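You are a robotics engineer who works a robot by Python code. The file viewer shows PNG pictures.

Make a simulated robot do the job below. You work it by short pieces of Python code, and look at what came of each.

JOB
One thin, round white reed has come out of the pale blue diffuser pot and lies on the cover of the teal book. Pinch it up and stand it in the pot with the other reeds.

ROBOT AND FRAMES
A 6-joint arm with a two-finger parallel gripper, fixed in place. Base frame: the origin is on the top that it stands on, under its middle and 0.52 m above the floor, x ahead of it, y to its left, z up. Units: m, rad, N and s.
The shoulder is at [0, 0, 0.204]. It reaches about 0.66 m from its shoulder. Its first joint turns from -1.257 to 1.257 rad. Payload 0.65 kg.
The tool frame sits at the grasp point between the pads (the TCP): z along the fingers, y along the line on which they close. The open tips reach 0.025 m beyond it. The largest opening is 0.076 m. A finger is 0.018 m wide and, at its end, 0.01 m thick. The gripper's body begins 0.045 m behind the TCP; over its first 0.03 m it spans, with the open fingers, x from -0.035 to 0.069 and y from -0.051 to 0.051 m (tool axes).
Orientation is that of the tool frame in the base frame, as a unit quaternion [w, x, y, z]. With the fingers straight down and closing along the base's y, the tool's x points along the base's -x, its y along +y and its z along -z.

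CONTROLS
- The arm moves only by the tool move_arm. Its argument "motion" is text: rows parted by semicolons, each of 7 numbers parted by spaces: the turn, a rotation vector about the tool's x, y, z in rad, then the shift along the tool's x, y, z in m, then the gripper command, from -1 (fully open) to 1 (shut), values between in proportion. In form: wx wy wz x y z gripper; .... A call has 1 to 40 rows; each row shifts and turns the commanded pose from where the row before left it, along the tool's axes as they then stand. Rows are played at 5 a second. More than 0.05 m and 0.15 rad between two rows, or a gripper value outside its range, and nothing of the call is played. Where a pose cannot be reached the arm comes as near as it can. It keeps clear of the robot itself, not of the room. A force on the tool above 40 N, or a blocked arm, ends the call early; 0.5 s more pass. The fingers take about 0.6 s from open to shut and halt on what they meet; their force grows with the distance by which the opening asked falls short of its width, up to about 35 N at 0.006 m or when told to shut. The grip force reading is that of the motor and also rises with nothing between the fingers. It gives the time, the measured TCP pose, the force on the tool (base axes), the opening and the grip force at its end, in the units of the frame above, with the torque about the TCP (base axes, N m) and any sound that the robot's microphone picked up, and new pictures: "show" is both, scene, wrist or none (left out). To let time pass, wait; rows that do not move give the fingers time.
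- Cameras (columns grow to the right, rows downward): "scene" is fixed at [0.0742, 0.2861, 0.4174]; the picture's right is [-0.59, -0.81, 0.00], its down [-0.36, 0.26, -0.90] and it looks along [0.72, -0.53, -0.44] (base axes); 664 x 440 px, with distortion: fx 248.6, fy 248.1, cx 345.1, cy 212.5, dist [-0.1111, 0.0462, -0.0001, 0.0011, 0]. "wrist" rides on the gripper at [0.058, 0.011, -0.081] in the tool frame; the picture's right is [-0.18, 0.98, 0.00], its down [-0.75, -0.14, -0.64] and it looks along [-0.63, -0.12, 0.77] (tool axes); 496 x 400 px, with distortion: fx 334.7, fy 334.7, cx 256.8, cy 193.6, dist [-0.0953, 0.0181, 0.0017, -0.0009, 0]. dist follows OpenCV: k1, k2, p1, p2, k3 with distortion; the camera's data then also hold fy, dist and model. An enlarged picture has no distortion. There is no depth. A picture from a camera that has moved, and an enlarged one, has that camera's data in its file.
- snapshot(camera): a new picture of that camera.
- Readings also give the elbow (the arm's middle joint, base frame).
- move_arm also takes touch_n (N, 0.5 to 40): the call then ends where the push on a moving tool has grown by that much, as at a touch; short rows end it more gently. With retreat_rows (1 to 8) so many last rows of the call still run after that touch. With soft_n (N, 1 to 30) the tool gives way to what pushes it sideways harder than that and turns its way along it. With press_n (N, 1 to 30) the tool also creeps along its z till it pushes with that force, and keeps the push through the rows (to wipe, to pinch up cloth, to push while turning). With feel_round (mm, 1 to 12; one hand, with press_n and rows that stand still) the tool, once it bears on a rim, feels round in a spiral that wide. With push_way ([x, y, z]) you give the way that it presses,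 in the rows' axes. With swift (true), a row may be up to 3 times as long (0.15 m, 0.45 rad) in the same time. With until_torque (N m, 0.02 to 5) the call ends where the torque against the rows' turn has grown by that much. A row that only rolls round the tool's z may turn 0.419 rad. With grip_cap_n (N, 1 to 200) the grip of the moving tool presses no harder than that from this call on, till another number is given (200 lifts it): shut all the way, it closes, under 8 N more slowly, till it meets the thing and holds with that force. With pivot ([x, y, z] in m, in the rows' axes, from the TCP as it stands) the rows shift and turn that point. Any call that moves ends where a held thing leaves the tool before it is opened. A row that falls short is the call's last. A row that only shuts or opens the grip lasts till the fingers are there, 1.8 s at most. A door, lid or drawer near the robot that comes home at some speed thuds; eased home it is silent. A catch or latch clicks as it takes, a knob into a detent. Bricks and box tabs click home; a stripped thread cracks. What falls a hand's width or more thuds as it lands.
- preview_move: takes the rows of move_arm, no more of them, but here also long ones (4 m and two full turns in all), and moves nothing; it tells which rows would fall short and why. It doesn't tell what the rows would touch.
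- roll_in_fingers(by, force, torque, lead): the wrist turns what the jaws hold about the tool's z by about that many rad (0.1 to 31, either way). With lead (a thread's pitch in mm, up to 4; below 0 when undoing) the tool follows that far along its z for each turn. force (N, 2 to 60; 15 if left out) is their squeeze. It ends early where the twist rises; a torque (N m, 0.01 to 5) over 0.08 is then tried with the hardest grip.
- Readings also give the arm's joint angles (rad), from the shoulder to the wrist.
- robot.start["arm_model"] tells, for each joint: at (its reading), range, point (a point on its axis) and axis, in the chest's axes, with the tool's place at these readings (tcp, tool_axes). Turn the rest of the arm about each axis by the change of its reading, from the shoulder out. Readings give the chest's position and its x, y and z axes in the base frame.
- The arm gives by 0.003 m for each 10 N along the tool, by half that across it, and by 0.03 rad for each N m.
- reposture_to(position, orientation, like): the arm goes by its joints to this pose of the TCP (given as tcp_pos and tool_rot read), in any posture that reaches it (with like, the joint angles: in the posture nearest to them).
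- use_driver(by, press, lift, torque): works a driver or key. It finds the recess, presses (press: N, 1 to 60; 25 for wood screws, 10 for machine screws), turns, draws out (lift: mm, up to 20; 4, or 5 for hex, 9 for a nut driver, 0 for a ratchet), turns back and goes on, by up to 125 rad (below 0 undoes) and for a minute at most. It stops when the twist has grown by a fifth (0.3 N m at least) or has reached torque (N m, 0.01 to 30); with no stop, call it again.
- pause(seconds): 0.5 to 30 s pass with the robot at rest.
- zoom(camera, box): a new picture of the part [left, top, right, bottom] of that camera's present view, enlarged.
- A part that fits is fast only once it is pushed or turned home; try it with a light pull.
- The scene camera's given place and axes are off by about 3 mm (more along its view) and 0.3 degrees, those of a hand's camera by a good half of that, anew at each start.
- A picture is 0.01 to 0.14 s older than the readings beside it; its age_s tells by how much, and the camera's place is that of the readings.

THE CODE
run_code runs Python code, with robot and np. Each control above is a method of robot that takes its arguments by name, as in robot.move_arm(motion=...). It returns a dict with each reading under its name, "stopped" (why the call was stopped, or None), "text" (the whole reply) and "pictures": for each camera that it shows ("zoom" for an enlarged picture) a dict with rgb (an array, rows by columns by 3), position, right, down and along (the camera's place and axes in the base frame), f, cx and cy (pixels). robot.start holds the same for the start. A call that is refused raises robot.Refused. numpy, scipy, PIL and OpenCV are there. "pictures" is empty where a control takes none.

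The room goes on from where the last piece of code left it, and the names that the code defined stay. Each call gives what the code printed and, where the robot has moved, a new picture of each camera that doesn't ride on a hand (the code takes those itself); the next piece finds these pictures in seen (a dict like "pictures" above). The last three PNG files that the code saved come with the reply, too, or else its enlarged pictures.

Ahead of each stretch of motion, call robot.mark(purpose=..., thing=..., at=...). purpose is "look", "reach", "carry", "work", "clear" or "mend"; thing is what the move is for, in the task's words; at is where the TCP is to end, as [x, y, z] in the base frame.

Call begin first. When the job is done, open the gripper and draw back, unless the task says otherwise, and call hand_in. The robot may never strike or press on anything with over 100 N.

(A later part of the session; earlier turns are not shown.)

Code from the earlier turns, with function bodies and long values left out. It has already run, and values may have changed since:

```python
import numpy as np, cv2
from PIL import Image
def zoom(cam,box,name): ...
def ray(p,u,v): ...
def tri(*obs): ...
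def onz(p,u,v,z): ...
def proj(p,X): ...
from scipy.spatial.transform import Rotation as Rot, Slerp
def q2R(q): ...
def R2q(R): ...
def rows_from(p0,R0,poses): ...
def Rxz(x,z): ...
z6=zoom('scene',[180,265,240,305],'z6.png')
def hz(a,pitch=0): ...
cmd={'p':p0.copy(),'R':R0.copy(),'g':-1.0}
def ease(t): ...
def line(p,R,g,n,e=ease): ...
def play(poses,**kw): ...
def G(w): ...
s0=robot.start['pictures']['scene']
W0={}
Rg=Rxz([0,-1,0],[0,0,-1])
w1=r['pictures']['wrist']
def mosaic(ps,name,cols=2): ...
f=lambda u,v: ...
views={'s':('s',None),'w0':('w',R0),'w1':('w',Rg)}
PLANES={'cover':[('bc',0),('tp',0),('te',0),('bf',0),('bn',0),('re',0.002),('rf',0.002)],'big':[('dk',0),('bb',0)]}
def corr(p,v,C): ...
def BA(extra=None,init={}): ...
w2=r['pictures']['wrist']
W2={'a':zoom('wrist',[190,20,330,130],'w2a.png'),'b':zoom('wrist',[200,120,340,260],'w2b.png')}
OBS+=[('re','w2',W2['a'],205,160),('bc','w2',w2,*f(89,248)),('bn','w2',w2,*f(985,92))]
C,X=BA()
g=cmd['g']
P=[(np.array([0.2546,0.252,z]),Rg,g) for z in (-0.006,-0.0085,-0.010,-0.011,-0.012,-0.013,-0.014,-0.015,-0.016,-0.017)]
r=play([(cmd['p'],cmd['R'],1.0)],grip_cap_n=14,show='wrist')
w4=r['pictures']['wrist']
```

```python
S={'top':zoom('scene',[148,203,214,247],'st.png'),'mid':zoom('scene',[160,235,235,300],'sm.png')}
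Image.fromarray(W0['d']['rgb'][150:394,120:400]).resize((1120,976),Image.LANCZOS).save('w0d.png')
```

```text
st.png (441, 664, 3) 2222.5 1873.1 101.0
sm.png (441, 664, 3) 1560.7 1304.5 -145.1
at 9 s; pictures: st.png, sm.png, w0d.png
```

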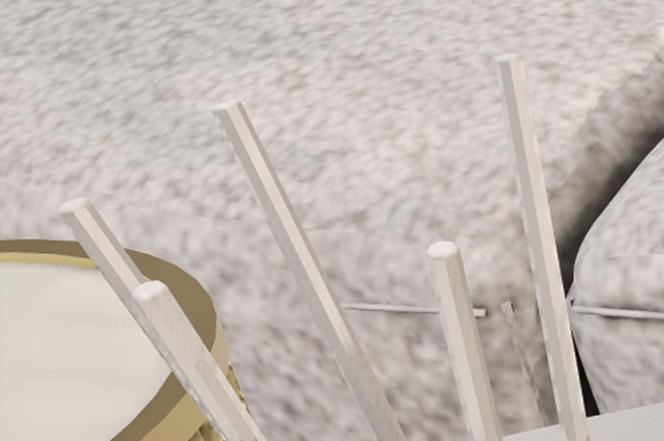

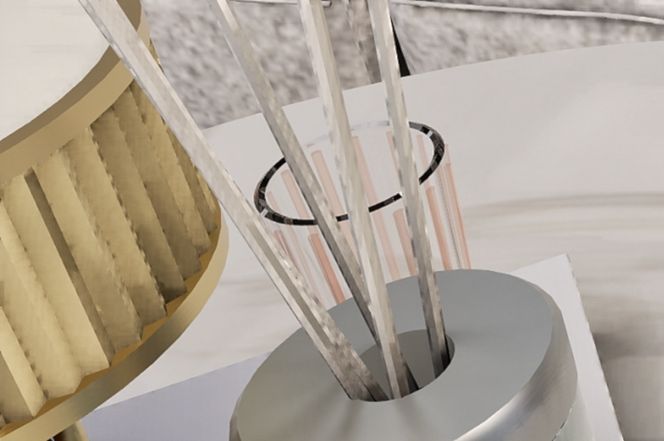

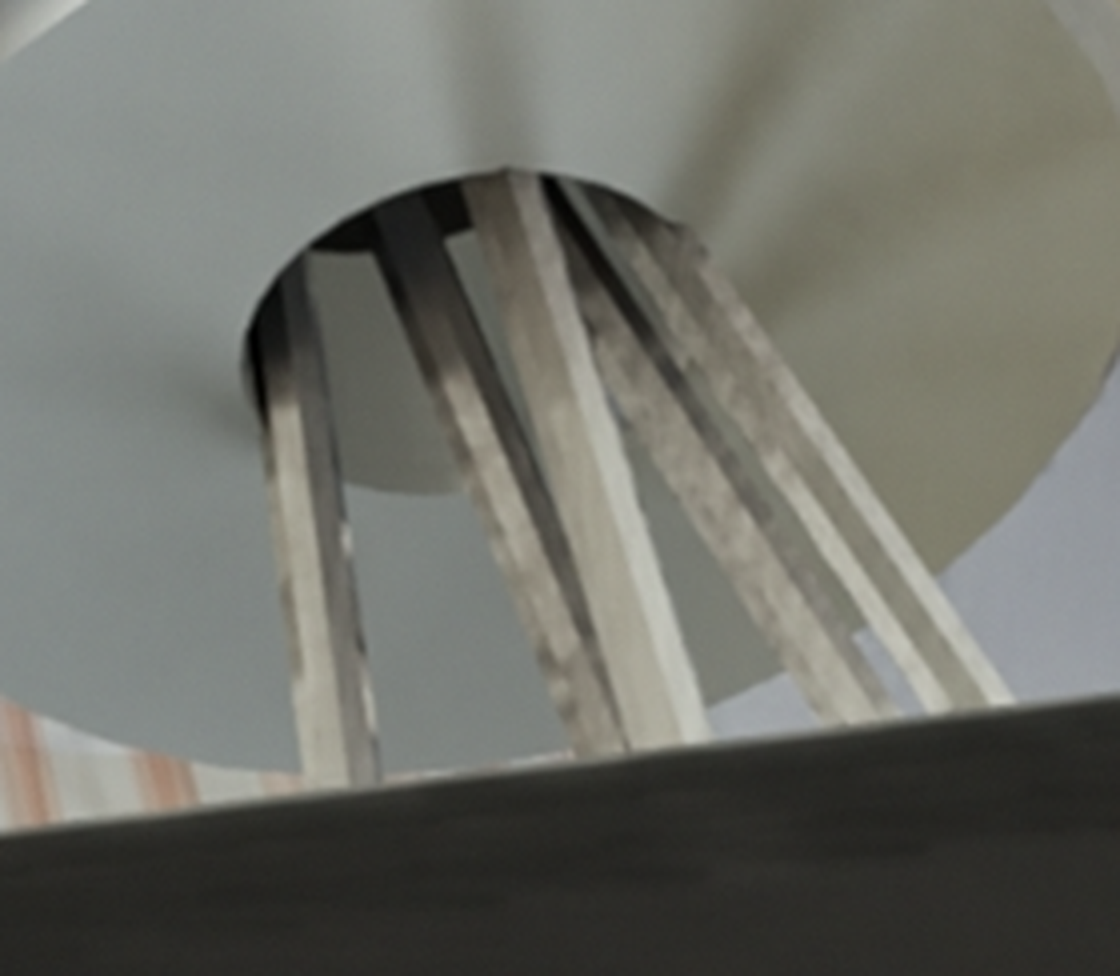

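```python
tops=dict(A=(73,206),B=(148,291),C=(227,106),D=(442,249),E=(509,58))
for zt in (0.24,0.25):
  for k,(u,v) in tops.items():
    T=onz(corr(S['top'],'s',C),u,v,zt); d=T-X['mo']; print(zt,k,T,round(np.hypot(*d[:2]),4),round(np.degrees(np.arctan2(d[1],d[0]))))
def IK(p,R):
    w=np.array(p)-0.166*R[:,2]-[0,0,0.204]; a=np.arctan2(w[1],w[0]); r=np.hypot(*w[:2])-0.1; d=np.hypot(r,w[2])
    b=np.arctan2(r,w[2]); h=np.arccos(min(1,d/0.4))
    Rl=Rot.from_euler('z',-a).as_matrix()@R; z=Rl[:,2]
    q6=np.arccos(z[0]); q5=np.arctan2(z[1],-z[2])
    Rn=Rot.from_euler('x',q5).as_matrix()@Rot.from_euler('y',q6-np.pi/2).as_matrix()@np.diag([-1,1,-1.])
    M=Rn.T@Rl
    return np.array([-a,b-h,b+h,q5,q6,np.arctan2(M[1,0],M[0,0]),d])
print(IK(cmd['p'],Rg))
camt={k:Rg.T@w1[k] for k in('right','down','along')}; camt['position']=np.array([0.058,0.011,-0.081])
def wcam(p,R):
    q=dict(w1); q.update({k:R@camt[k] for k in('right','down','along')}); q['position']=p+R@camt['position']; return q
tip_t=np.array([-0.248,0,0.023])
Ri=Rxz([0,0,1],hz(5))
def bez(Ps,t):
    Ps=[np.array(p,float) for p in Ps]
    while len(Ps)>1: Ps=[a+(b-a)*t for a,b in zip(Ps[:-1],Ps[1:])]
    return Ps[0]
SL=Slerp([0,1],Rot.from_matrix([Rg,Ri]))
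CP=[cmd['p'],cmd['p']+[0,0,0.2],[0.31,0.25,0.39],[0.37,0.25,0.41]]
for t in np.linspace(0,1,21):
    p=bez(CP,t); s=np.clip((t-0.1)/0.9,0,1); R=SL(s).as_matrix(); c=wcam(p,R)
    d=X['mo']-c['position']
    print(round(t,2),p,'tip',p+R@tip_t,IK(p,R).round(2),proj(c,[X['mo'],X['mo']+[0,0,0.135]]).round().ravel(),round(np.degrees(np.arcsin(-d[2]/np.linalg.norm(d)))),proj(s0,p+R@tip_t).round())
```

```text
0.24 A [0.4979 0.3418 0.24  ] 0.0585 42
0.24 B [0.4586 0.3326 0.24  ] 0.0303 82
0.24 C [0.5266 0.3197 0.24  ] 0.0741 13
0.24 D [0.4467 0.2948 0.24  ] 0.011 -135
0.24 E [0.5196 0.2763 0.24  ] 0.0702 -22
0.25 A [0.4738 0.3389 0.25  ] 0.0412 62
0.25 B [0.4367 0.3302 0.25  ] 0.0329 123
0.25 C [0.5008 0.318  0.25  ] 0.0488 18
0.25 D [0.4255 0.2945 0.25  ] 0.0301 -165
0.25 E [0.4942 0.2771 0.25  ] 0.0472 -33
[-0.7795  0.9059  2.6099  0.      1.5708 -0.7913  0.2634]
0.0 [ 0.2552  0.2522 -0.011 ] tip [ 0.2552  0.5002 -0.034 ] [-0.78  0.91  2.61  0.    1.57 -0.79  0.26] [ -4008.   3405.  45897. -55275.] -11 [[-146.  907.]]
0.05 [0.2556 0.2522 0.019 ] tip [ 0.2556  0.5002 -0.004 ] [-0.78  0.78  2.51  0.    1.57 -0.79  0.26] [    -733.      839.  1494581. -1665665.] -4 [[-195.  924.]]
0.1 [0.2568 0.2521 0.0488] tip [0.2568 0.5001 0.0258] [-0.78  0.67  2.39  0.    1.57 -0.79  0.26] [-2.9000e+02  4.9500e+02 -1.5096e+12  1.5365e+12] 3 [[-252.  938.]]
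0.15 [0.2587 0.2521 0.0785] tip [0.2435 0.4975 0.0389] [-0.82  0.57  2.27 -0.1   1.57 -0.83  0.26] [    -191.      344. -2041893.  1462219.] 11 [[-351. 1071.]]
0.2 [0.2614 0.252  0.1077] tip [0.2323 0.4927 0.0508] [-0.85  0.49  2.15 -0.19  1.56 -0.86  0.27] [  -124.    251. -39715.  19576.] 19 [[-430. 1183.]]
0.25 [0.2647 0.2519 0.1363] tip [0.2235 0.4858 0.0616] [-0.89  0.42  2.04 -0.29  1.56 -0.89  0.28] [  -64.   189. -3111.  1193.] 25 [[-463. 1241.]]
0.3 [0.2687 0.2517 0.1644] tip [0.2171 0.477  0.0714] [-0.92  0.37  1.94 -0.38  1.55 -0.93  0.28] [  -7.  149. -633.  313.] 31 [[-433. 1219.]]
0.35 [0.2732 0.2516 0.1916] tip [0.2133 0.4663 0.0804] [-0.95  0.34  1.84 -0.48  1.54 -0.97  0.29] [  45.  125. -271.  186.] 36 [[-346. 1120.]]
0.4 [0.2783 0.2514 0.2178] tip [0.2122 0.4538 0.0887] [-0.98  0.31  1.76 -0.57  1.53 -1.02  0.3 ] [  92.  115. -140.  133.] 41 [[-226.  973.]]
0.45 [0.284  0.2513 0.243 ] tip [0.2138 0.4399 0.0963] [-1.    0.29  1.68 -0.66  1.52 -1.07  0.31] [134. 113. -53. 105.] 45 [[-105.  818.]]
0.5 [0.2901 0.2511 0.267 ] tip [0.2181 0.4246 0.1035] [-1.01  0.27  1.62 -0.75  1.49 -1.12  0.31] [170. 120.  16.  94.] 48 [[ -5. 685.]]
0.55 [0.2967 0.2509 0.2896] tip [0.2251 0.4083 0.1103] [-1.02  0.26  1.56 -0.84  1.46 -1.18  0.32] [201. 131.  73.  95.] 51 [[ 69. 585.]]
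0.6 [0.3037 0.2508 0.3108] tip [0.2347 0.391  0.1168] [-1.03  0.24  1.52 -0.93  1.43 -1.23  0.32] [226. 147. 119. 103.] 53 [[119. 514.]]
0.65 [0.311  0.2506 0.3303] tip [0.247  0.3731 0.1231] [-1.03  0.22  1.48 -1.01  1.38 -1.29  0.32] [247. 167. 157. 117.] 55 [[153. 463.]]
0.7 [0.3187 0.2505 0.348 ] tip [0.2617 0.3549 0.1292] [-1.03  0.2   1.46 -1.1   1.32 -1.34  0.32] [263. 189. 186. 135.] 57 [[177. 424.]]
0.75 [0.3267 0.2503 0.3639] tip [0.2788 0.3365 0.1352] [-1.02  0.18  1.45 -1.18  1.26 -1.4   0.32] [274. 213. 209. 155.] 58 [[194. 392.]]
0.8 [0.335  0.2502 0.3777] tip [0.2981 0.3183 0.141 ] [-1.    0.15  1.45 -1.25  1.18 -1.45  0.32] [281. 238. 226. 177.] 60 [[208. 365.]]
0.85 [0.3435 0.2501 0.3894] tip [0.3194 0.3005 0.1467] [-0.97  0.12  1.46 -1.33  1.09 -1.49  0.31] [284. 264. 237. 201.] 61 [[219. 341.]]
0.9 [0.3522 0.2501 0.3988] tip [0.3425 0.2833 0.1521] [-0.94  0.1   1.48 -1.4   0.99 -1.53  0.31] [283. 290. 242. 224.] 62 [[227. 319.]]
0.95 [0.361  0.25   0.4057] tip [0.3671 0.2671 0.1573] [-0.9   0.08  1.5  -1.48  0.88 -1.56  0.3 ] [277. 317. 243. 247.] 62 [[234. 299.]]
1.0 [0.37 0.25 0.41] tip [0.3929 0.252  0.162 ] [-0.86  0.06  1.54 -1.57  0.77 -1.57  0.3 ] [266. 343. 239. 268.] 63 [[239. 282.]]
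at 9 s; pictures: none, as the robot has not moved
```

```python
TOP={k:onz(corr(S['top'],'s',C),u,v,0.25) for k,(u,v) in tops.items()}
Ri=Rxz([0,0,1],hz(5)); SL=Slerp([0,1],Rot.from_matrix([Rg,Ri]))
CP=[cmd['p'].copy(),cmd['p']+[0,0,0.22],[0.35,0.18,0.41],[0.42,0.245,0.405]]
def cpose(t): return bez(CP,t),SL(np.clip((t-0.1)/0.9,0,1)).as_matrix()
for t in np.linspace(0,1,21):
    p,R=cpose(t); c=wcam(p,R)
    d=X['mo']-c['position']
    print(round(t,2),p,'tip',p+R@tip_t,IK(p,R).round(2),proj(c,[X['mo'],*TOP.values()]).round().ravel() if t>0.5 else '',round(np.degrees(np.arcsin(-d[2]/np.linalg.norm(d)))),proj(s0,p+R@tip_t).round())
# lamp shade rim, for clearance
for zz in (0.15,0.18,0.21):
    print(zz,[onz(corr(s0,'s',C),u,v,zz)[:2] for u,v in [(56,270),(168,233),(110,275),(115,235)]])
print('lamp base',onz(corr(s0,'s',C),163,341,-0.017))
Image.fromarray(w4['rgb']).save('w4.png')
```

```text
0.0 [ 0.2552  0.2522 -0.011 ] tip [ 0.2552  0.5002 -0.034 ] [-0.78  0.91  2.61  0.    1.57 -0.79  0.26]  -11 [[-146.  907.]]
0.05 [0.2559 0.2517 0.0218] tip [ 0.2559  0.4997 -0.0012] [-0.78  0.77  2.5   0.    1.57 -0.79  0.26]  -3 [[-195.  919.]]
0.1 [0.2579 0.2502 0.0542] tip [0.2579 0.4982 0.0312] [-0.77  0.64  2.37  0.    1.57 -0.8   0.26]  5 [[-241.  915.]]
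0.15 [0.2612 0.248  0.0861] tip [0.2459 0.4935 0.0465] [-0.8   0.54  2.24 -0.1   1.56 -0.84  0.26]  13 [[-309. 1002.]]
0.2 [0.2656 0.2452 0.1172] tip [0.2366 0.4859 0.0603] [-0.83  0.45  2.12 -0.19  1.56 -0.88  0.27]  21 [[-334. 1041.]]
0.25 [0.2711 0.2419 0.1475] tip [0.2299 0.4759 0.0727] [-0.86  0.38  2.   -0.29  1.55 -0.92  0.28]  28 [[-304. 1013.]]
0.3 [0.2776 0.2384 0.1768] tip [0.226  0.4636 0.0839] [-0.88  0.33  1.89 -0.38  1.54 -0.97  0.28]  34 [[-225.  924.]]
0.35 [0.2849 0.2346 0.205 ] tip [0.225  0.4493 0.0938] [-0.9   0.29  1.79 -0.47  1.52 -1.02  0.29]  39 [[-124.  804.]]
0.4 [0.293  0.2309 0.2319] tip [0.2269 0.4334 0.1027] [-0.91  0.26  1.7  -0.57  1.5  -1.08  0.3 ]  44 [[-27. 685.]]
0.45 [0.3019 0.2274 0.2574] tip [0.2317 0.4161 0.1107] [-0.92  0.24  1.62 -0.66  1.47 -1.13  0.31]  47 [[ 50. 588.]]
0.5 [0.3114 0.2242 0.2814] tip [0.2393 0.3978 0.1179] [-0.92  0.22  1.56 -0.75  1.43 -1.19  0.31]  51 [[106. 517.]]
0.55 [0.3213 0.2215 0.3036] tip [0.2497 0.3788 0.1243] [-0.92  0.21  1.5  -0.83  1.38 -1.25  0.32] [210. 171.  60. 182.  88. 205.  55. 138. 119. 172.  81.  95.] 54 [[144. 465.]]
0.6 [0.3318 0.2195 0.3241] tip [0.2628 0.3597 0.1302] [-0.91  0.19  1.46 -0.92  1.33 -1.31  0.32] [230. 189.  94. 186. 120. 211.  94. 144. 154. 184. 125. 107.] 56 [[170. 427.]]
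0.65 [0.3425 0.2182 0.3426] tip [0.2785 0.3407 0.1354] [-0.9   0.18  1.43 -1.    1.27 -1.36  0.32] [247. 210. 121. 194. 144. 222. 125. 155. 181. 200. 159. 124.] 58 [[190. 395.]]
0.7 [0.3535 0.2179 0.3589] tip [0.2965 0.3223 0.1401] [-0.89  0.17  1.41 -1.08  1.2  -1.41  0.33] [259. 233. 142. 206. 162. 236. 151. 168. 201. 220. 187. 143.] 60 [[205. 369.]]
0.75 [0.3647 0.2187 0.373 ] tip [0.3168 0.3049 0.1443] [-0.87  0.17  1.41 -1.15  1.12 -1.46  0.33] [267. 257. 158. 220. 176. 252. 170. 184. 216. 242. 209. 164.] 62 [[216. 345.]]
0.8 [0.376  0.2208 0.3848] tip [0.3391 0.2889 0.1481] [-0.84  0.16  1.41 -1.23  1.03 -1.5   0.32] [271. 282. 170. 236. 184. 270. 186. 201. 226. 265. 226. 186.] 63 [[224. 325.]]
0.85 [0.3872 0.2243 0.394 ] tip [0.3631 0.2747 0.1512] [-0.82  0.16  1.43 -1.3   0.94 -1.54  0.32] [272. 308. 177. 252. 188. 289. 197. 218. 231. 289. 240. 208.] 65 [[230. 307.]]
0.9 [0.3984 0.2294 0.4005] tip [0.3886 0.2627 0.1539] [-0.79  0.17  1.46 -1.38  0.85 -1.56  0.32] [270. 334. 181. 268. 188. 308. 205. 236. 233. 313. 249. 230.] 66 [[234. 291.]]
0.95 [0.4093 0.2363 0.4042] tip [0.4153 0.2533 0.1558] [-0.76  0.19  1.5  -1.47  0.75 -1.58  0.32] [265. 361. 182. 284. 186. 327. 210. 253. 231. 338. 256. 253.] 67 [[235. 278.]]
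1.0 [0.42  0.245 0.405] tip [0.4429 0.247  0.157 ] [-0.74  0.22  1.54 -1.57  0.65 -1.57  0.32] [257. 389. 181. 299. 180. 346. 213. 270. 227. 363. 262. 275.] 68 [[234. 267.]]
0.15 [array([0.6145, 0.5083]), array([0.646 , 0.3438]), array([0.5436, 0.4333]), array([0.7054, 0.4426])]
0.18 [array([0.5535, 0.4838]), array([0.5814, 0.3378]), array([0.4904, 0.4172]), array([0.6341, 0.4255])]
0.21 [array([0.4924, 0.4593]), array([0.5167, 0.3317]), array([0.4373, 0.4012]), array([0.5629, 0.4083])]
lamp base [ 0.5224  0.408  -0.017 ]
at 9 s; pictures: w4.png
```

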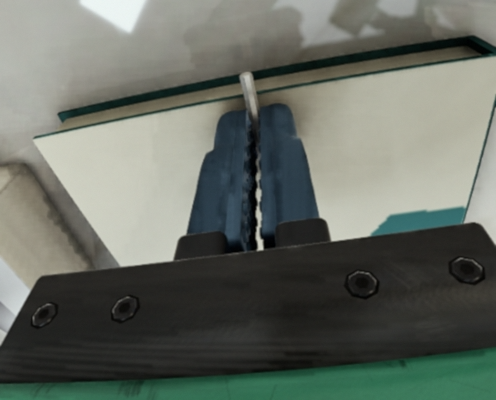

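```python
ds=X['mo']-s0['position']; ds/=np.linalg.norm(ds); out=[]
for x in np.arange(0.27,0.45,0.01):
  for y in np.arange(0.20,0.27,0.01):
    for z in np.arange(0.26,0.38,0.02):
      for s in np.arange(0.25,0.8,0.05):
        p=np.array([x,y,z]);R=SL(s).as_matrix();c=wcam(p,R);uv=proj(c,[X['mo'],*TOP.values()])
        if 40<uv[0,0]<178 and 30<uv[0,1]<215 and uv[1:,0].min()>12 and uv[1:,1].max()<250 and uv[1:,1].min()>10:
            d=X['mo']-c['position'];d/=np.linalg.norm(d); out.append((np.degrees(np.arccos(d@ds)),x,y,z,s,*uv[0]))
out.sort(reverse=True); print(np.array(out[:12]).round(2))
```

```text
[[ 28.94   0.3    0.2    0.34   0.25 175.62 152.12]
 [ 28.68   0.31   0.21   0.32   0.25 174.59 150.88]
 [ 28.42   0.3    0.2    0.32   0.25 165.82 157.17]
 [ 28.38   0.32   0.22   0.3    0.25 173.41 149.45]
 [ 28.36   0.29   0.2    0.36   0.25 177.15 145.35]
 [ 28.08   0.3    0.21   0.34   0.25 176.27 143.74]
 [ 27.79   0.29   0.2    0.34   0.25 167.93 149.82]
 [ 27.76   0.31   0.22   0.32   0.25 175.28 141.9 ]
 [ 27.68   0.3    0.2    0.32   0.3  172.7  159.85]
 [ 27.58   0.29   0.21   0.36   0.25 177.8  137.33]
 [ 27.56   0.31   0.2    0.3    0.35 175.08 170.12]
 [ 27.46   0.3    0.21   0.32   0.25 166.39 148.43]]
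at 9 s; pictures: none, as the robot has not moved
```

```python
robot.mark(purpose='carry',thing='white reed to the diffuser pot',at=[0.431,0.30,0.27])
CP=[cmd['p'].copy(),cmd['p']+[0,0,0.19],[0.305,0.218,0.30]]
n=14;P=[]
for i in range(1,n+1):
    t=ease(i/n); P.append((bez(CP,t),SL(0.35*np.clip((t-0.15)/0.85,0,1)**1.4).as_matrix(),1.0))
print(robot.preview_move(motion=rows_from(cmd['p'],cmd['R'],P))['text'])
r=play(P,show='both')
w5=r['pictures']['wrist'];s5=r['pictures']['scene'];R5=cmd['R'].copy();p5=cmd['p'].copy()
Image.fromarray(w5['rgb']).resize((992,800),Image.LANCZOS).save('w5.png')
W5={'r':zoom('wrist',[190,40,330,150],'w5r.png')}
```

```text
every row is in reach
t: 12.4
tcp_pos: [0.3053, 0.2175, 0.2992]
tool_rot: [-0.014, 0.81, -0.504, 0.298]
contact_force: [0.6, 1.2, 0.4]
torque: [0.04, -0.01, 0.0]
width: 0.0034
gripper_force: 15.7
joint angles: [-0.871, 0.246, 0.0, 1.382, -0.597, 1.464, -1.124]
elbow: [0.0315, 0.036, 0.3995]
joints allow a turn about the tool's z of: [4.014, -1.745]
chest position: [-0.0013, -0.0004, 0.2047]
chest axes: [[1.0, 0.0, 0.0], [0.0, 1.0, 0.0], [0.0, 0.0, 1.0]]
w5r.png (394, 496, 3) 1154.8 236.1 545.0
at 12 s; pictures: scene, w5.png, w5r.png
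```

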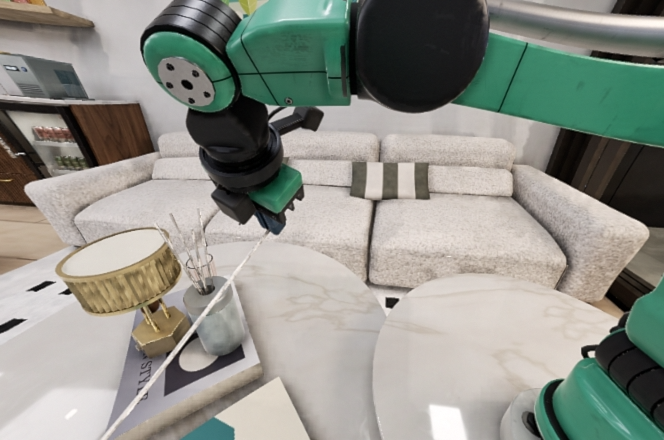

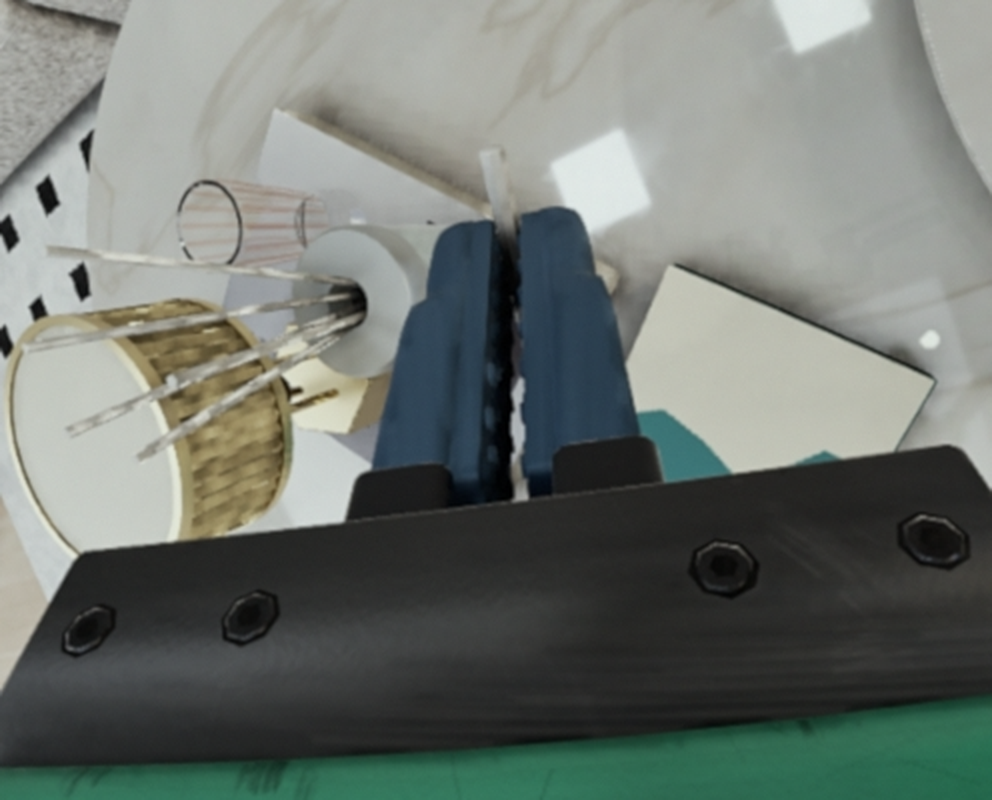

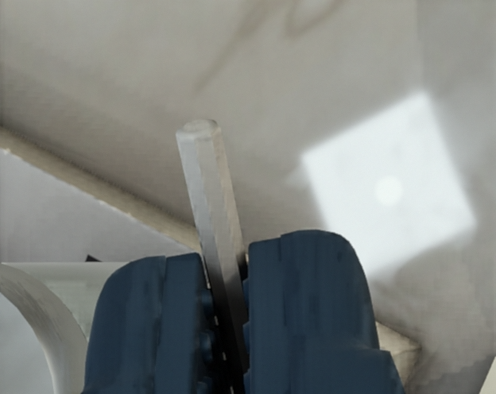

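```python
for nm,box in dict(m=[135,108,215,192],t1=[5,110,75,185],t2=[25,175,105,240],c1=[315,110,375,160],c2=[435,165,490,215],c3=[115,35,175,85],c4=[310,190,430,245]).items():
    W5[nm]=robot.zoom(camera='wrist',box=box)['pictures']['zoom']
Image.fromarray(W5['m']['rgb']).resize((1240,985),Image.LANCZOS).save('w5m.png')
mosaic([W5[k] for k in ('t1','t2','c1','c2','c3','c4')],'m5.png',3)
S5={}
for nm,box in dict(f=[245,200,305,250],r=[85,395,150,440],c=[250,360,310,400],k=[200,255,270,300]).items():
    S5[nm]=robot.zoom(camera='scene',box=box)['pictures']['zoom']
mosaic([S5[k] for k in 'frck'],'ms5.png',2)
```

```text
at 12 s; pictures: w5m.png, m5.png, ms5.png
```

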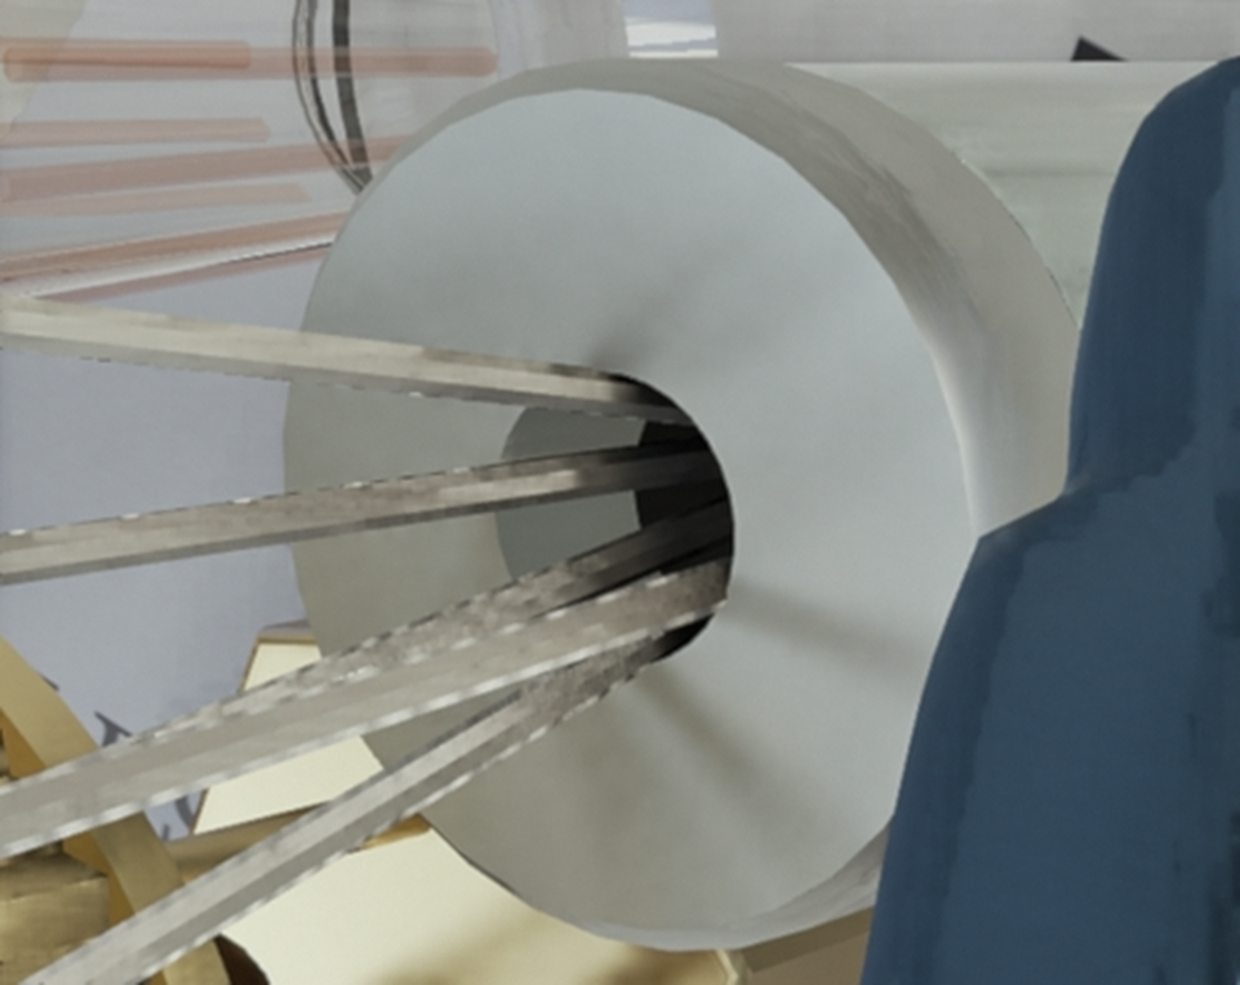

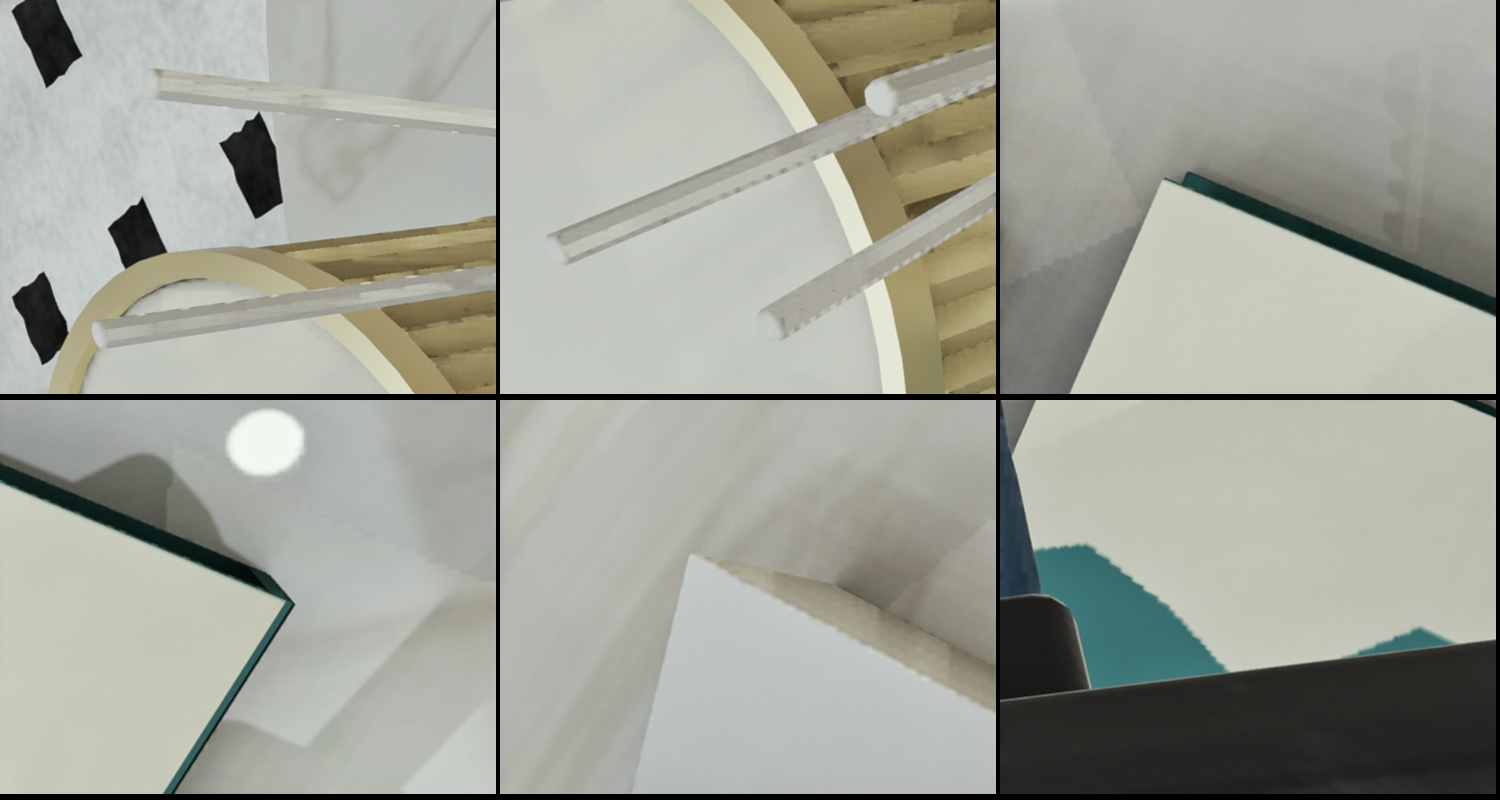

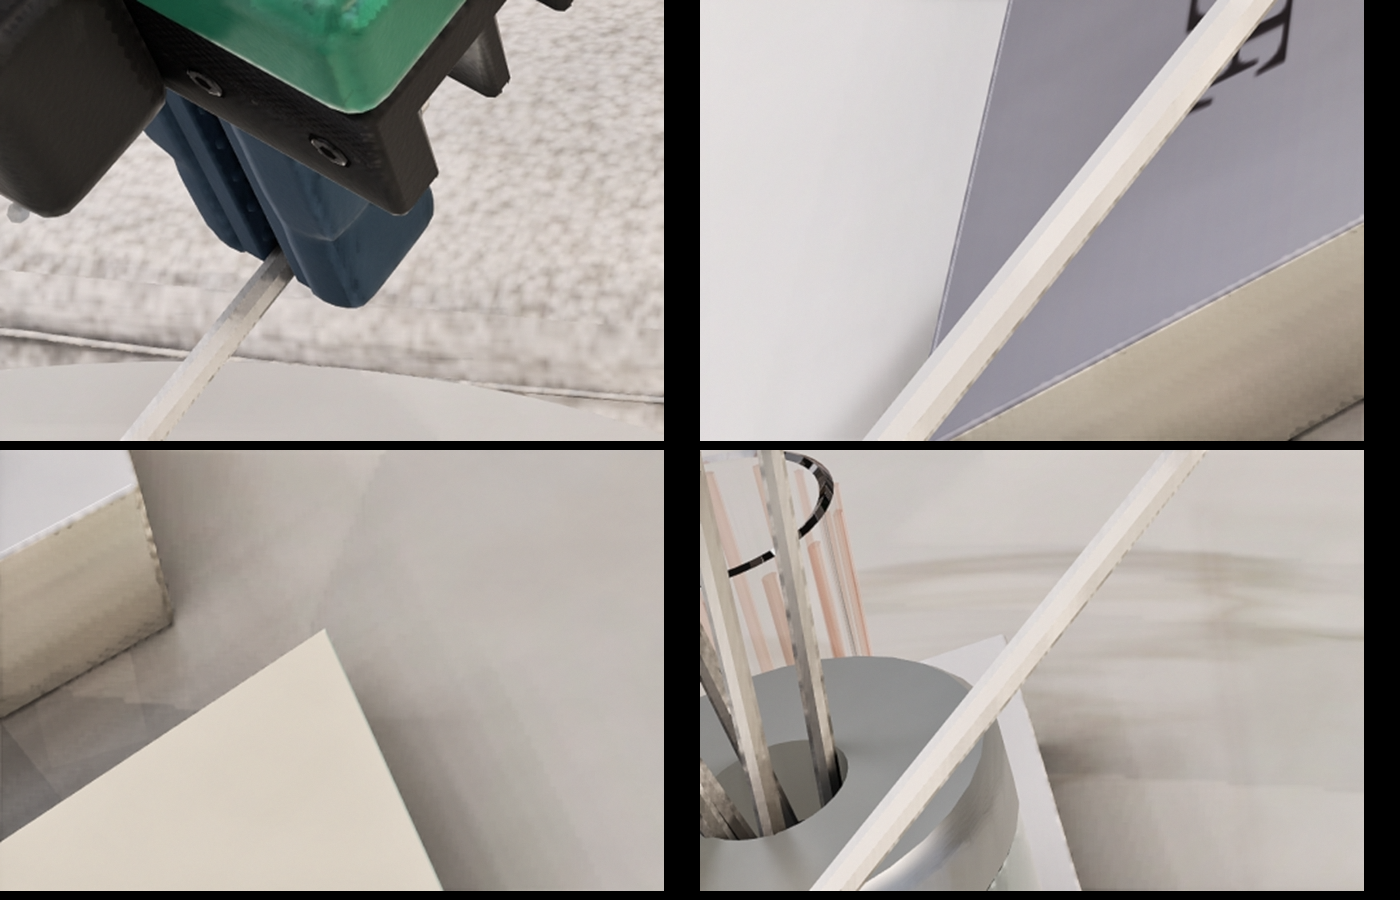

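```python
views['w5']=('w',R5)
h=lambda u,v:((u+0.5)/2.5-0.5,(v+0.5)/2.5-0.5)
k4=lambda u,v:((u+0.5)/4-0.5+120,(v+0.5)/4-0.5+150)
OBS=[o for o in OBS if o[0]!='mo']
OBS+=[('bc','w5',W5['c1'],164,181),('bn','w5',W5['c2'],287,202),('dk','w5',W5['m'],*h(1081,36)),('b2','w5',W5['c3'],191,154),('b2','s',z6,567,97),
('E','w5',W5['t1'],154,84),('C','w5',W5['t1'],99,335),('A','w5',W5['t2'],57,249),('B','w5',W5['t2'],270,325),('D','w5',W5['t2'],381,98)]
OBS+=[(k,'s',S['top'],*v) for k,v in tops.items()]
PLANES['big'].append(('b2',0))
CIRC=[(0,'w5',W5['m'],[h(*a) for a in [(495,490),(508,430),(505,560),(650,389),(700,432),(727,485),(734,540),(715,616),(680,650)]]),
(1,'w5',W5['m'],[h(*a) for a in [(284,450),(296,590),(330,255),(440,132),(580,89),(720,120),(845,216),(935,365),(971,510),(860,856),(690,949),(540,910)]]),
(0,'s',z6,[(340,215),(391,245),(380,275),(340,307),(270,329),(250,249),(312,219)]),
(1,'s',z6,[(400,121),(480,133),(530,163),(546,205),(520,280),(450,348),(350,405),(52,345),(100,256),(310,136)]),
(0,'w0',W0['d'],[k4(*a) for a in [(240,360),(270,285),(350,217),(440,180),(600,186),(660,215),(420,494),(360,484)]]),
(1,'w0',W0['d'],[(74,257),(100,188),(180,128),(260,112),(350,132),(404,205),(385,272),(170,337),(105,312)])]
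LINES=[('E','w5',W5['m'],[h(0,321),h(600,392)]),('C','w5',W5['m'],[h(0,560),h(630,472)]),('D','w5',W5['m'],[h(0,826),h(722,580)]),('B','w5',W5['m'],[h(130,950),h(530,711)]),('A','w5',W5['m'],[h(600,571)]),
('E','s',z6,[(323,0),(364,250)]),('C','s',z6,[(165,0),(246,170)]),('D','s',z6,[(236,0),(303,315)]),('B','s',z6,[(33,0),(238,320)]),
('E','w0',W0['d'],[k4(341,775),k4(296,400)]),('C','w0',W0['d'],[k4(410,250),k4(548,600)]),('D','w0',W0['d'],[k4(668,735),k4(503,185)]),('B','w0',W0['d'],[k4(968,700),k4(760,385)]),('A','w0',W0['d'],[k4(855,715),k4(690,460)])]
HELD=[('w5',p5,R5,[(S5['f'],277,270),(S5['f'],140,440),(S5['k'],485,0),(S5['k'],134,440),(S5['r'],548,0),(S5['r'],197,440)])]
def ldist(p,u,v,a,b):
    o,d=ray(p,u,v); n=np.cross(a-o,b-o); return d@n/np.linalg.norm(n)
def extra(C,X):
    r=[(X['bc'][2]+0.0358)/0.001,X['rad'][2]/0.001]
    for i,v,p,pts in CIRC:
        q=corr(p,v,C)
        for u,vv in pts: r.append((np.hypot(*(onz(q,u,vv,X['mo'][2]-i*X['rad'][2])-X['mo'])[:2])-X['rad'][i])/0.0007)
    for k,v,p,pts in LINES:
        q=corr(p,v,C)
        for u,vv in pts: r.append(ldist(q,u,vv,X[k],X[k+'m'])/0.0012)
    for k in 'ABCDE': r.append((X[k+'m'][2]-X['mo'][2])/0.0001)
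    r+=list((X['h0']-[0,0,0.023])/[0.0001,0.0003,0.0005])+list((X['h1']-tip_t)/[0.001,0.003,0.004])
    for v,p,R,pts in HELD:
        Rr=Rot.from_rotvec(C[v][:3]).as_matrix()@R; pp=p+C[v][3:]
        for q,u,vv in pts: r.append(ldist(corr(q,'s',C),u,vv,pp+Rr@X['h0'],pp+Rr@X['h1'])/0.0015)
    return r
init={'mo':X['mo'],'rad':np.array([0.013,0.04,0]),'h0':np.array([0,0,0.023]),'h1':tip_t}
init.update({k+'m':X['mo'] for k in 'ABCDE'})
C,X=BA(extra,init)
for k in 'ABCDE':
    d=X[k]-X[k+'m'];d/=np.linalg.norm(d); print(k,'mouth',(X[k+'m']-X['mo'])*1000,'top',(X[k]-X['mo'])*1000,'lean',np.degrees(np.arccos(d[2])).round(1),'foot',(X[k]-0.2665*d-X['mo'])*1000)
```

```text
chi2 15394.62960781529 dof 115
s [ 0.1324  0.0635  0.0412  0.0299 -0.0577  0.0169]
w [-0.0408  0.0154  0.051  -0.0104 -0.0096  0.0021]
w0 [ 0.0097 -0.0183  0.0154 -0.0037 -0.001  -0.0013]
w1 [-0.0414  0.0134 -0.048   0.0043  0.0101  0.0029]
w2 [-0.0004  0.001  -0.0004 -0.0009 -0.0013  0.0015]
w5 [ 0.0113  0.004   0.0287 -0.0004 -0.0065 -0.0024]
re [ 0.2613  0.2388 -0.0359] [0.0006 0.0007 0.0009]
bc [ 0.3429  0.2411 -0.0388] [0.0007 0.0007 0.0008]
dk [ 0.6014  0.3374 -0.277 ] [0.003  0.0014 0.0045]
bb [ 0.5435  0.3048 -0.2759] [0.0027 0.0012 0.0045]
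tp [ 0.2539  0.3562 -0.0399] [0.0007 0.0008 0.0009]
te [ 0.3158  0.3379 -0.0388] [0.0007 0.0007 0.0009]
rf [ 0.2776  0.5162 -0.0368] [0.001  0.001  0.0009]
bf [ 0.3634  0.5095 -0.0388] [0.0011 0.0011 0.0009]
bn [ 0.1757  0.253  -0.0384] [0.0007 0.0007 0.0009]
b2 [ 0.9012  0.2736 -0.276 ] [0.0049 0.0017 0.0045]
E [0.4296 0.2507 0.2853] [0.0022 0.0009 0.0015]
C [0.4457 0.2842 0.2803] [0.0021 0.001  0.0013]
A [0.4254 0.3005 0.2814] [0.0017 0.001  0.0012]
B [0.396  0.2922 0.2835] [0.0014 0.0009 0.0011]
D [0.3817 0.2629 0.2872] [0.0014 0.0008 0.0012]
mo [0.4419 0.2908 0.139 ] [0.0013 0.0008 0.0013]
rad [0.0115 0.0332 0.0003] [0.0002 0.0002 0.0003]
h0 [-0.      0.0003  0.0234] [0.0001 0.0003 0.0005]
h1 [-0.2478 -0.016   0.0101] [0.001  0.0017 0.0035]
Am [0.4485 0.2999 0.139 ] [0.0018 0.0012 0.0013]
Bm [0.4404 0.3024 0.139 ] [0.0014 0.0009 0.0013]
Cm [0.4535 0.2923 0.139 ] [0.0019 0.0009 0.0013]
Dm [0.4334 0.2928 0.139 ] [0.0014 0.0008 0.0013]
Em [0.448  0.2818 0.139 ] [0.0022 0.0008 0.0013]
[('re', 's', 8.5), ('re', 'w0', 5.0), ('re', 'w1', 5.9), ('bc', 's', 22.3), ('bc', 'w0', 12.3), ('bc', 'w1', 20.6), ('dk', 's', 32.7), ('dk', 'w0', 28.1), ('dk', 'w1', 27.2), ('bb', 's', 20.8), ('bb', 'w0', 13.0), ('bb', 'w1', 21.2), ('tp', 'w0', 11.7), ('tp', 'w1', 8.2), ('te', 's', 3.7), ('te', 'w0', 6.4), ('bn', 'w0', 7.5), ('bn', 'w1', 5.2), ('bn', 'w2', 2.1), ('bc', 'w5', 18.9), ('bn', 'w5', 8.1), ('dk', 'w5', 51.8), ('b2', 'w5', 22.2), ('b2', 's', 30.6), ('E', 'w5', 3.5), ('C', 'w5', 2.1), ('A', 'w5', 5.2), ('B', 'w5', 2.1), ('D', 'w5', 5.5), ('A', 's', 9.4), ('B', 's', 3.7), ('C', 's', 4.1), ('D', 's', 10.5), ('E', 's', 7.2)]
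A mouth [ 6.5828  9.1555 -0.    ] top [-16.5123   9.6805 142.3236] lean 9.2 foot [  26.1746    8.7101 -120.7337]
B mouth [-1.4787 11.5813 -0.    ] top [-45.925    1.4393 144.4533] lean 17.5 foot [  32.2716   19.2827 -109.6907]
C mouth [11.6328  1.5044 -0.    ] top [  3.8567  -6.6216 141.2775] lean 4.6 foot [  18.4789    8.6586 -124.382 ]
D mouth [-8.474   2.0059  0.    ] top [-60.1709 -27.8493 148.146 ] lean 21.9 foot [ 26.0866  21.9648 -99.0391]
E mouth [ 6.1682 -9.0324  0.    ] top [-12.326  -40.1356 146.2206] lean 13.9 foot [  20.3942   14.8926 -112.4753]
at 12 s; pictures: none, as the robot has not moved
```

```python
OBS=[o for o in OBS if not(o[0]=='dk' and o[1]=='w5')]
C,X=BA(extra,init)
def rep():
  for k in 'ABCDE':
    d=X[k]-X[k+'m'];d/=np.linalg.norm(d); print(k,'mouth',((X[k+'m']-X['mo'])*1000).round(1),'top',((X[k]-X['mo'])*1000).round(1),'lean',np.degrees(np.arccos(d[2])).round(1),'foot',((X[k]-0.2665*d-X['mo'])*1000).round(1))
rep()
```

```text
chi2 48.27430032566386 dof 113
s [ 0.0032  0.0011  0.0017 -0.0048  0.0033  0.0008]
w [-0.0007  0.0015 -0.0003 -0.001  -0.0006 -0.002 ]
w0 [ 0.0004 -0.0007 -0.0001  0.0004  0.0001 -0.0001]
w1 [-0.0003 -0.0008  0.0003  0.0004  0.     -0.0001]
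w2 [-0.0002  0.0003  0.0008 -0.0007 -0.0004  0.0001]
w5 [-0.     -0.0003 -0.0011  0.      0.0002  0.0001]
re [ 0.2554  0.2329 -0.0339] [0.0006 0.0007 0.0009]
bc [ 0.3397  0.2407 -0.036 ] [0.0007 0.0007 0.0009]
dk [ 0.3956  0.2809 -0.0148] [0.0011 0.0008 0.0013]
bb [ 0.3715  0.2615 -0.0147] [0.001  0.0008 0.0013]
tp [ 0.2384  0.3504 -0.0358] [0.0007 0.0008 0.0009]
te [ 0.305   0.3283 -0.0359] [0.0008 0.0008 0.0009]
rf [ 0.2554  0.5004 -0.0339] [0.001  0.0011 0.0009]
bf [ 0.3392  0.4968 -0.0359] [0.0011 0.0011 0.0009]
bn [ 0.1713  0.2405 -0.036 ] [0.0007 0.0008 0.0009]
b2 [ 0.6529  0.2427 -0.0147] [0.0017 0.0012 0.0013]
E [0.4862 0.2773 0.2545] [0.0021 0.001  0.0015]
C [0.4951 0.3177 0.2539] [0.0021 0.0011 0.0014]
A [0.4661 0.338  0.2546] [0.0018 0.0011 0.0013]
B [0.4312 0.3295 0.2538] [0.0015 0.001  0.0013]
D [0.4202 0.2944 0.2538] [0.0015 0.0009 0.0014]
mo [0.4579 0.3024 0.1156] [0.0012 0.0008 0.0013]
rad [0.0128 0.0367 0.    ] [0.0002 0.0002 0.0002]
h0 [-0.      0.0001  0.0231] [0.0001 0.0003 0.0005]
h1 [-0.248  0.     0.023] [0.001  0.0017 0.0035]
Am [0.4635 0.3119 0.1156] [0.0021 0.0014 0.0013]
Bm [0.4537 0.3133 0.1156] [0.0014 0.001  0.0013]
Cm [0.4703 0.3045 0.1156] [0.0018 0.001  0.0013]
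Dm [0.4478 0.3041 0.1156] [0.0014 0.0009 0.0013]
Em [0.4657 0.2928 0.1156] [0.002  0.0009 0.0013]
[('bc', 'w5', 1.8)]
A mouth [ 5.7  9.5 -0. ] top [  8.2  35.6 138.9] lean 10.7 foot [   3.4  -13.5 -123. ]
B mouth [-4.1 10.9  0. ] top [-26.7  27.2 138.2] lean 11.4 foot [  15.9   -3.6 -123.1]
C mouth [12.4  2.1  0. ] top [ 37.2  15.3 138.2] lean 11.5 foot [  -9.6   -9.7 -122.9]
D mouth [-10.1   1.7  -0. ] top [-37.7  -8.  138.1] lean 12.0 foot [  14.4   10.3 -122.6]
E mouth [ 7.8 -9.6  0. ] top [ 28.3 -25.1 138.8] lean 10.5 foot [ -10.4    4.2 -123.2]
at 12 s; pictures: none, as the robot has not moved
```

```python
from scipy.optimize import differential_evolution
mo=X['mo'].copy()
def at(k,z): a=X[k+'m']-mo;b=X[k]-mo; return (a+(b-a)*((np.atleast_1d(z)-a[2])/(b[2]-a[2]))[:,None])[:,:2]
zs=np.linspace(-0.123,0.139,132); RL={k:at(k,zs) for k in 'ABCDE'}
def clear(v,rin,full=False):
    L=v[:2]+zs[:,None]*v[2:]
    c=[np.linalg.norm(L-RL[k],axis=1).min()-0.0043 for k in 'ABCDE']
    rr=np.linalg.norm(L,axis=1)
    c+=[0.0128-0.00215-rr[(zs<=0.001)&(zs>-0.022)].max(), rin-0.00215-rr[zs<0].max()]
    return np.array(c)*1000 if full else min(c)
for rin in (0.0128,0.018,0.033):
  for lim in (1e-4,0.05,0.1,0.25):
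    s=differential_evolution(lambda v:-clear(v,rin),[(-.01,.01)]*2+[(-lim,lim)]*2,seed=1,tol=1e-4,popsize=30)
    print(rin,lim,(s.x*1000).round(1),clear(s.x,rin,True).round(1))
im=np.full((800,800,3),255,np.uint8); T=lambda p:(int(400+p[0]*9000),int(400-p[1]*9000))
cv2.circle(im,T((0,0)),int(0.0128*9000),(0,0,0),1)
for k in 'ABCDE':
    cv2.line(im,T(RL[k][0]),T(RL[k][-1]),(150,150,150),1)
    for z,c in ((0.139,(255,0,0)),(0,(0,0,0)),(-0.05,(0,160,0)),(-0.123,(0,0,255))): cv2.circle(im,T(at(k,z)[0]),19,c,2)
    cv2.putText(im,k,T(RL[k][-1]),0,0.7,(0,0,0),2)
Image.fromarray(im).save('plan.png')
```

```text
0.0128 0.0001 [-9.1 -3.5  0.1 -0.1] [ 9.1 10.2  0.9  0.9  1.   0.9  0.9]
0.0128 0.05 [ -8.1  -5.3   9.1 -18.8] [ 8.7 10.8  1.   3.   1.   1.   1. ]
0.0128 0.1 [ -8.   -5.4   9.5 -19.4] [ 8.7 10.8  1.   3.1  1.   1.   1. ]
0.0128 0.25 [  -8.7   -4.4  -63.3 -113.2] [5.9 5.9 4.6 1.  1.  1.  1. ]
0.018 0.0001 [-9.1 -3.5  0.1 -0.1] [ 9.1 10.2  0.9  0.9  1.   0.9  6.1]
0.018 0.05 [-6.2 -4.2 50.  -5.8] [9.6 9.8 2.3 2.3 2.3 2.3 3. ]
0.018 0.1 [ -5.5  -4.8  60.1 -10.7] [9.5 9.9 2.5 3.  2.5 2.5 2.5]
0.018 0.25 [ -5.4  -4.8  60.5 -11.3] [9.5 9.9 2.5 3.1 2.5 2.5 2.5]
0.033 0.0001 [-9.1 -3.5  0.1 -0.1] [ 9.1 10.2  0.9  0.9  1.   0.9 21.1]
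0.033 0.05 [-6.2 -4.2 50.  -5.8] [ 9.6  9.8  2.3  2.3  2.3  2.3 18. ]
0.033 0.1 [ -3.   -4.9 100.   -6.1] [ 9.3  9.5  3.6  3.6  3.6  3.6 15. ]
0.033 0.25 [  0.2  -4.2 183.9  45.8] [9.7 9.6 8.5 4.3 4.3 4.3 6.4]
at 12 s; pictures: plan.png
```

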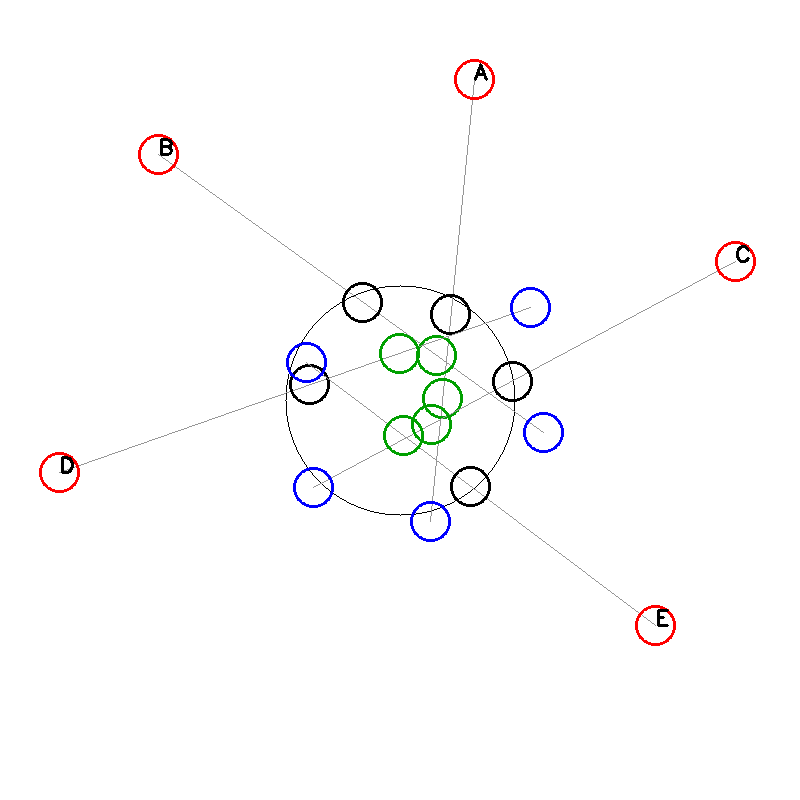

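```python
for sy in (-0.10,-0.13,-0.15,-0.17):
    s=differential_evolution(lambda v:-clear(v,0.018),[(-.009,0),(-0.01,0),(-.08,.08),(sy-1e-4,sy)],seed=1,tol=1e-4,popsize=30)
    print(sy,(s.x*1000).round(1),clear(s.x,0.018,True).round(1))
def linepose(v,zrel,az=12):
    up=np.array([v[2],v[3],1.0]);up/=np.linalg.norm(up); z=hz(az); z=z-up*(z@up); R=Rxz(up,z)
    tip=mo+np.array([v[0]+v[2]*zrel,v[1]+v[3]*zrel,zrel]); return tip-R@tip_t,R
def gap(p,R):
    Q=p+(np.linspace(tip_t,[0.02,0,0.023],140))@R.T
    return min(np.linalg.norm(Q[:,None]-np.linspace(X[k+'m'],X[k],70)[None],axis=2).min() for k in 'ABCDE')-0.0043
v0=np.array([-0.0052,-0.004,0.0,-0.13])
pe,Re=linepose(v0,0.022)
SL2=Slerp([0,1],Rot.from_matrix([cmd['R'],Re]))
CP=[cmd['p'].copy(),cmd['p']+[0.02,-0.005,0.06],pe+[-0.035,-0.035,0.035],pe]
def cpose(t): return bez(CP,t),SL2(1-(1-t)**2).as_matrix()
for t in np.linspace(0,1,21):
    p,R=cpose(t); print(round(t,2),p,'tip',((p+R@tip_t-mo)*1000).round(),IK(p,R).round(2),round(gap(p,R)*1000,1))
```

```text
-0.1 [  -9.    -3.7  -76.4 -100.1] [5.5 5.6 4.1 0.7 0.7 1.  6.2]
-0.13 [  -7.    -5.5   18.8 -130.1] [8.4 7.7 7.2 1.8 1.8 1.8 1.8]
-0.15 [  -5.4   -6.8   15.9 -150.1] [6.7 6.6 5.7 2.  2.  2.  2. ]
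-0.17 [  -4.2   -7.9    9.5 -170. ] [5.1 5.4 4.3 1.8 1.8 1.8 1.8]
0.0 [0.305 0.218 0.3  ] tip [-220.  114.   50.] [-0.87  0.25  1.37 -0.59  1.46 -1.13  0.34] 122.5
0.05 [0.3084 0.2174 0.309 ] tip [-220.   99.   41.] [-0.9   0.2   1.39 -0.69  1.42 -1.17  0.33] 119.9
0.1 [0.3124 0.217  0.3178] tip [-217.   84.   34.] [-0.92  0.16  1.41 -0.79  1.37 -1.21  0.32] 116.7
0.15 [0.3171 0.2168 0.3266] tip [-210.   69.   29.] [-0.93  0.12  1.44 -0.88  1.32 -1.25  0.32] 112.7
0.2 [0.3223 0.217  0.335 ] tip [-201.   55.   25.] [-0.93  0.09  1.46 -0.96  1.26 -1.28  0.31] 108.0
0.25 [0.3281 0.2174 0.3432] tip [-190.   42.   22.] [-0.93  0.06  1.48 -1.03  1.2  -1.32  0.3 ] 102.4
0.3 [0.3342 0.218  0.351 ] tip [-177.   30.   21.] [-0.92  0.03  1.49 -1.1   1.13 -1.35  0.3 ] 95.9
0.35 [0.3408 0.2189 0.3584] tip [-163.   19.   20.] [-0.91  0.01  1.51 -1.16  1.07 -1.38  0.29] 88.6
0.4 [0.3476 0.2201 0.3652] tip [-148.    9.   21.] [-0.89  0.    1.52 -1.22  1.   -1.4   0.29] 80.6
0.45 [0.3547 0.2216 0.3715] tip [-133.    1.   23.] [-0.87 -0.01  1.54 -1.27  0.93 -1.42  0.29] 72.0
0.5 [0.362  0.2234 0.3771] tip [-118.   -6.   24.] [-0.84 -0.    1.55 -1.32  0.86 -1.44  0.29] 63.1
0.55 [0.3693 0.2255 0.382 ] tip [-103.  -11.   27.] [-0.82  0.    1.56 -1.37  0.79 -1.45  0.28] 54.1
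0.6 [0.3768 0.2279 0.3862] tip [-88. -15.  29.] [-0.79  0.01  1.57 -1.41  0.73 -1.45  0.28] 45.5
0.65 [0.3842 0.2306 0.3894] tip [-74. -18.  31.] [-0.77  0.03  1.58 -1.45  0.67 -1.45  0.29] 37.6
0.7 [0.3915 0.2336 0.3918] tip [-61. -20.  32.] [-0.75  0.05  1.59 -1.49  0.63 -1.44  0.29] 31.0
0.75 [0.3987 0.237  0.3932] tip [-49. -20.  33.] [-0.73  0.08  1.6  -1.53  0.58 -1.43  0.29] 25.7
0.8 [0.4056 0.2407 0.3935] tip [-38. -20.  33.] [-0.72  0.11  1.61 -1.56  0.55 -1.42  0.29] 20.6
0.85 [0.4123 0.2447 0.3927] tip [-27. -18.  32.] [-0.71  0.14  1.62 -1.59  0.52 -1.41  0.3 ] 15.6
0.9 [0.4187 0.2491 0.3908] tip [-19. -15.  30.] [-0.7   0.18  1.64 -1.61  0.51 -1.4   0.3 ] 10.8
0.95 [0.4247 0.2538 0.3875] tip [-11. -12.  27.] [-0.7   0.22  1.65 -1.62  0.5  -1.4   0.3 ] 7.9
1.0 [0.4302 0.2588 0.383 ] tip [-5. -7. 22.] [-0.7   0.26  1.67 -1.63  0.49 -1.39  0.3 ] 7.3
at 12 s; pictures: none, as the robot has not moved
```

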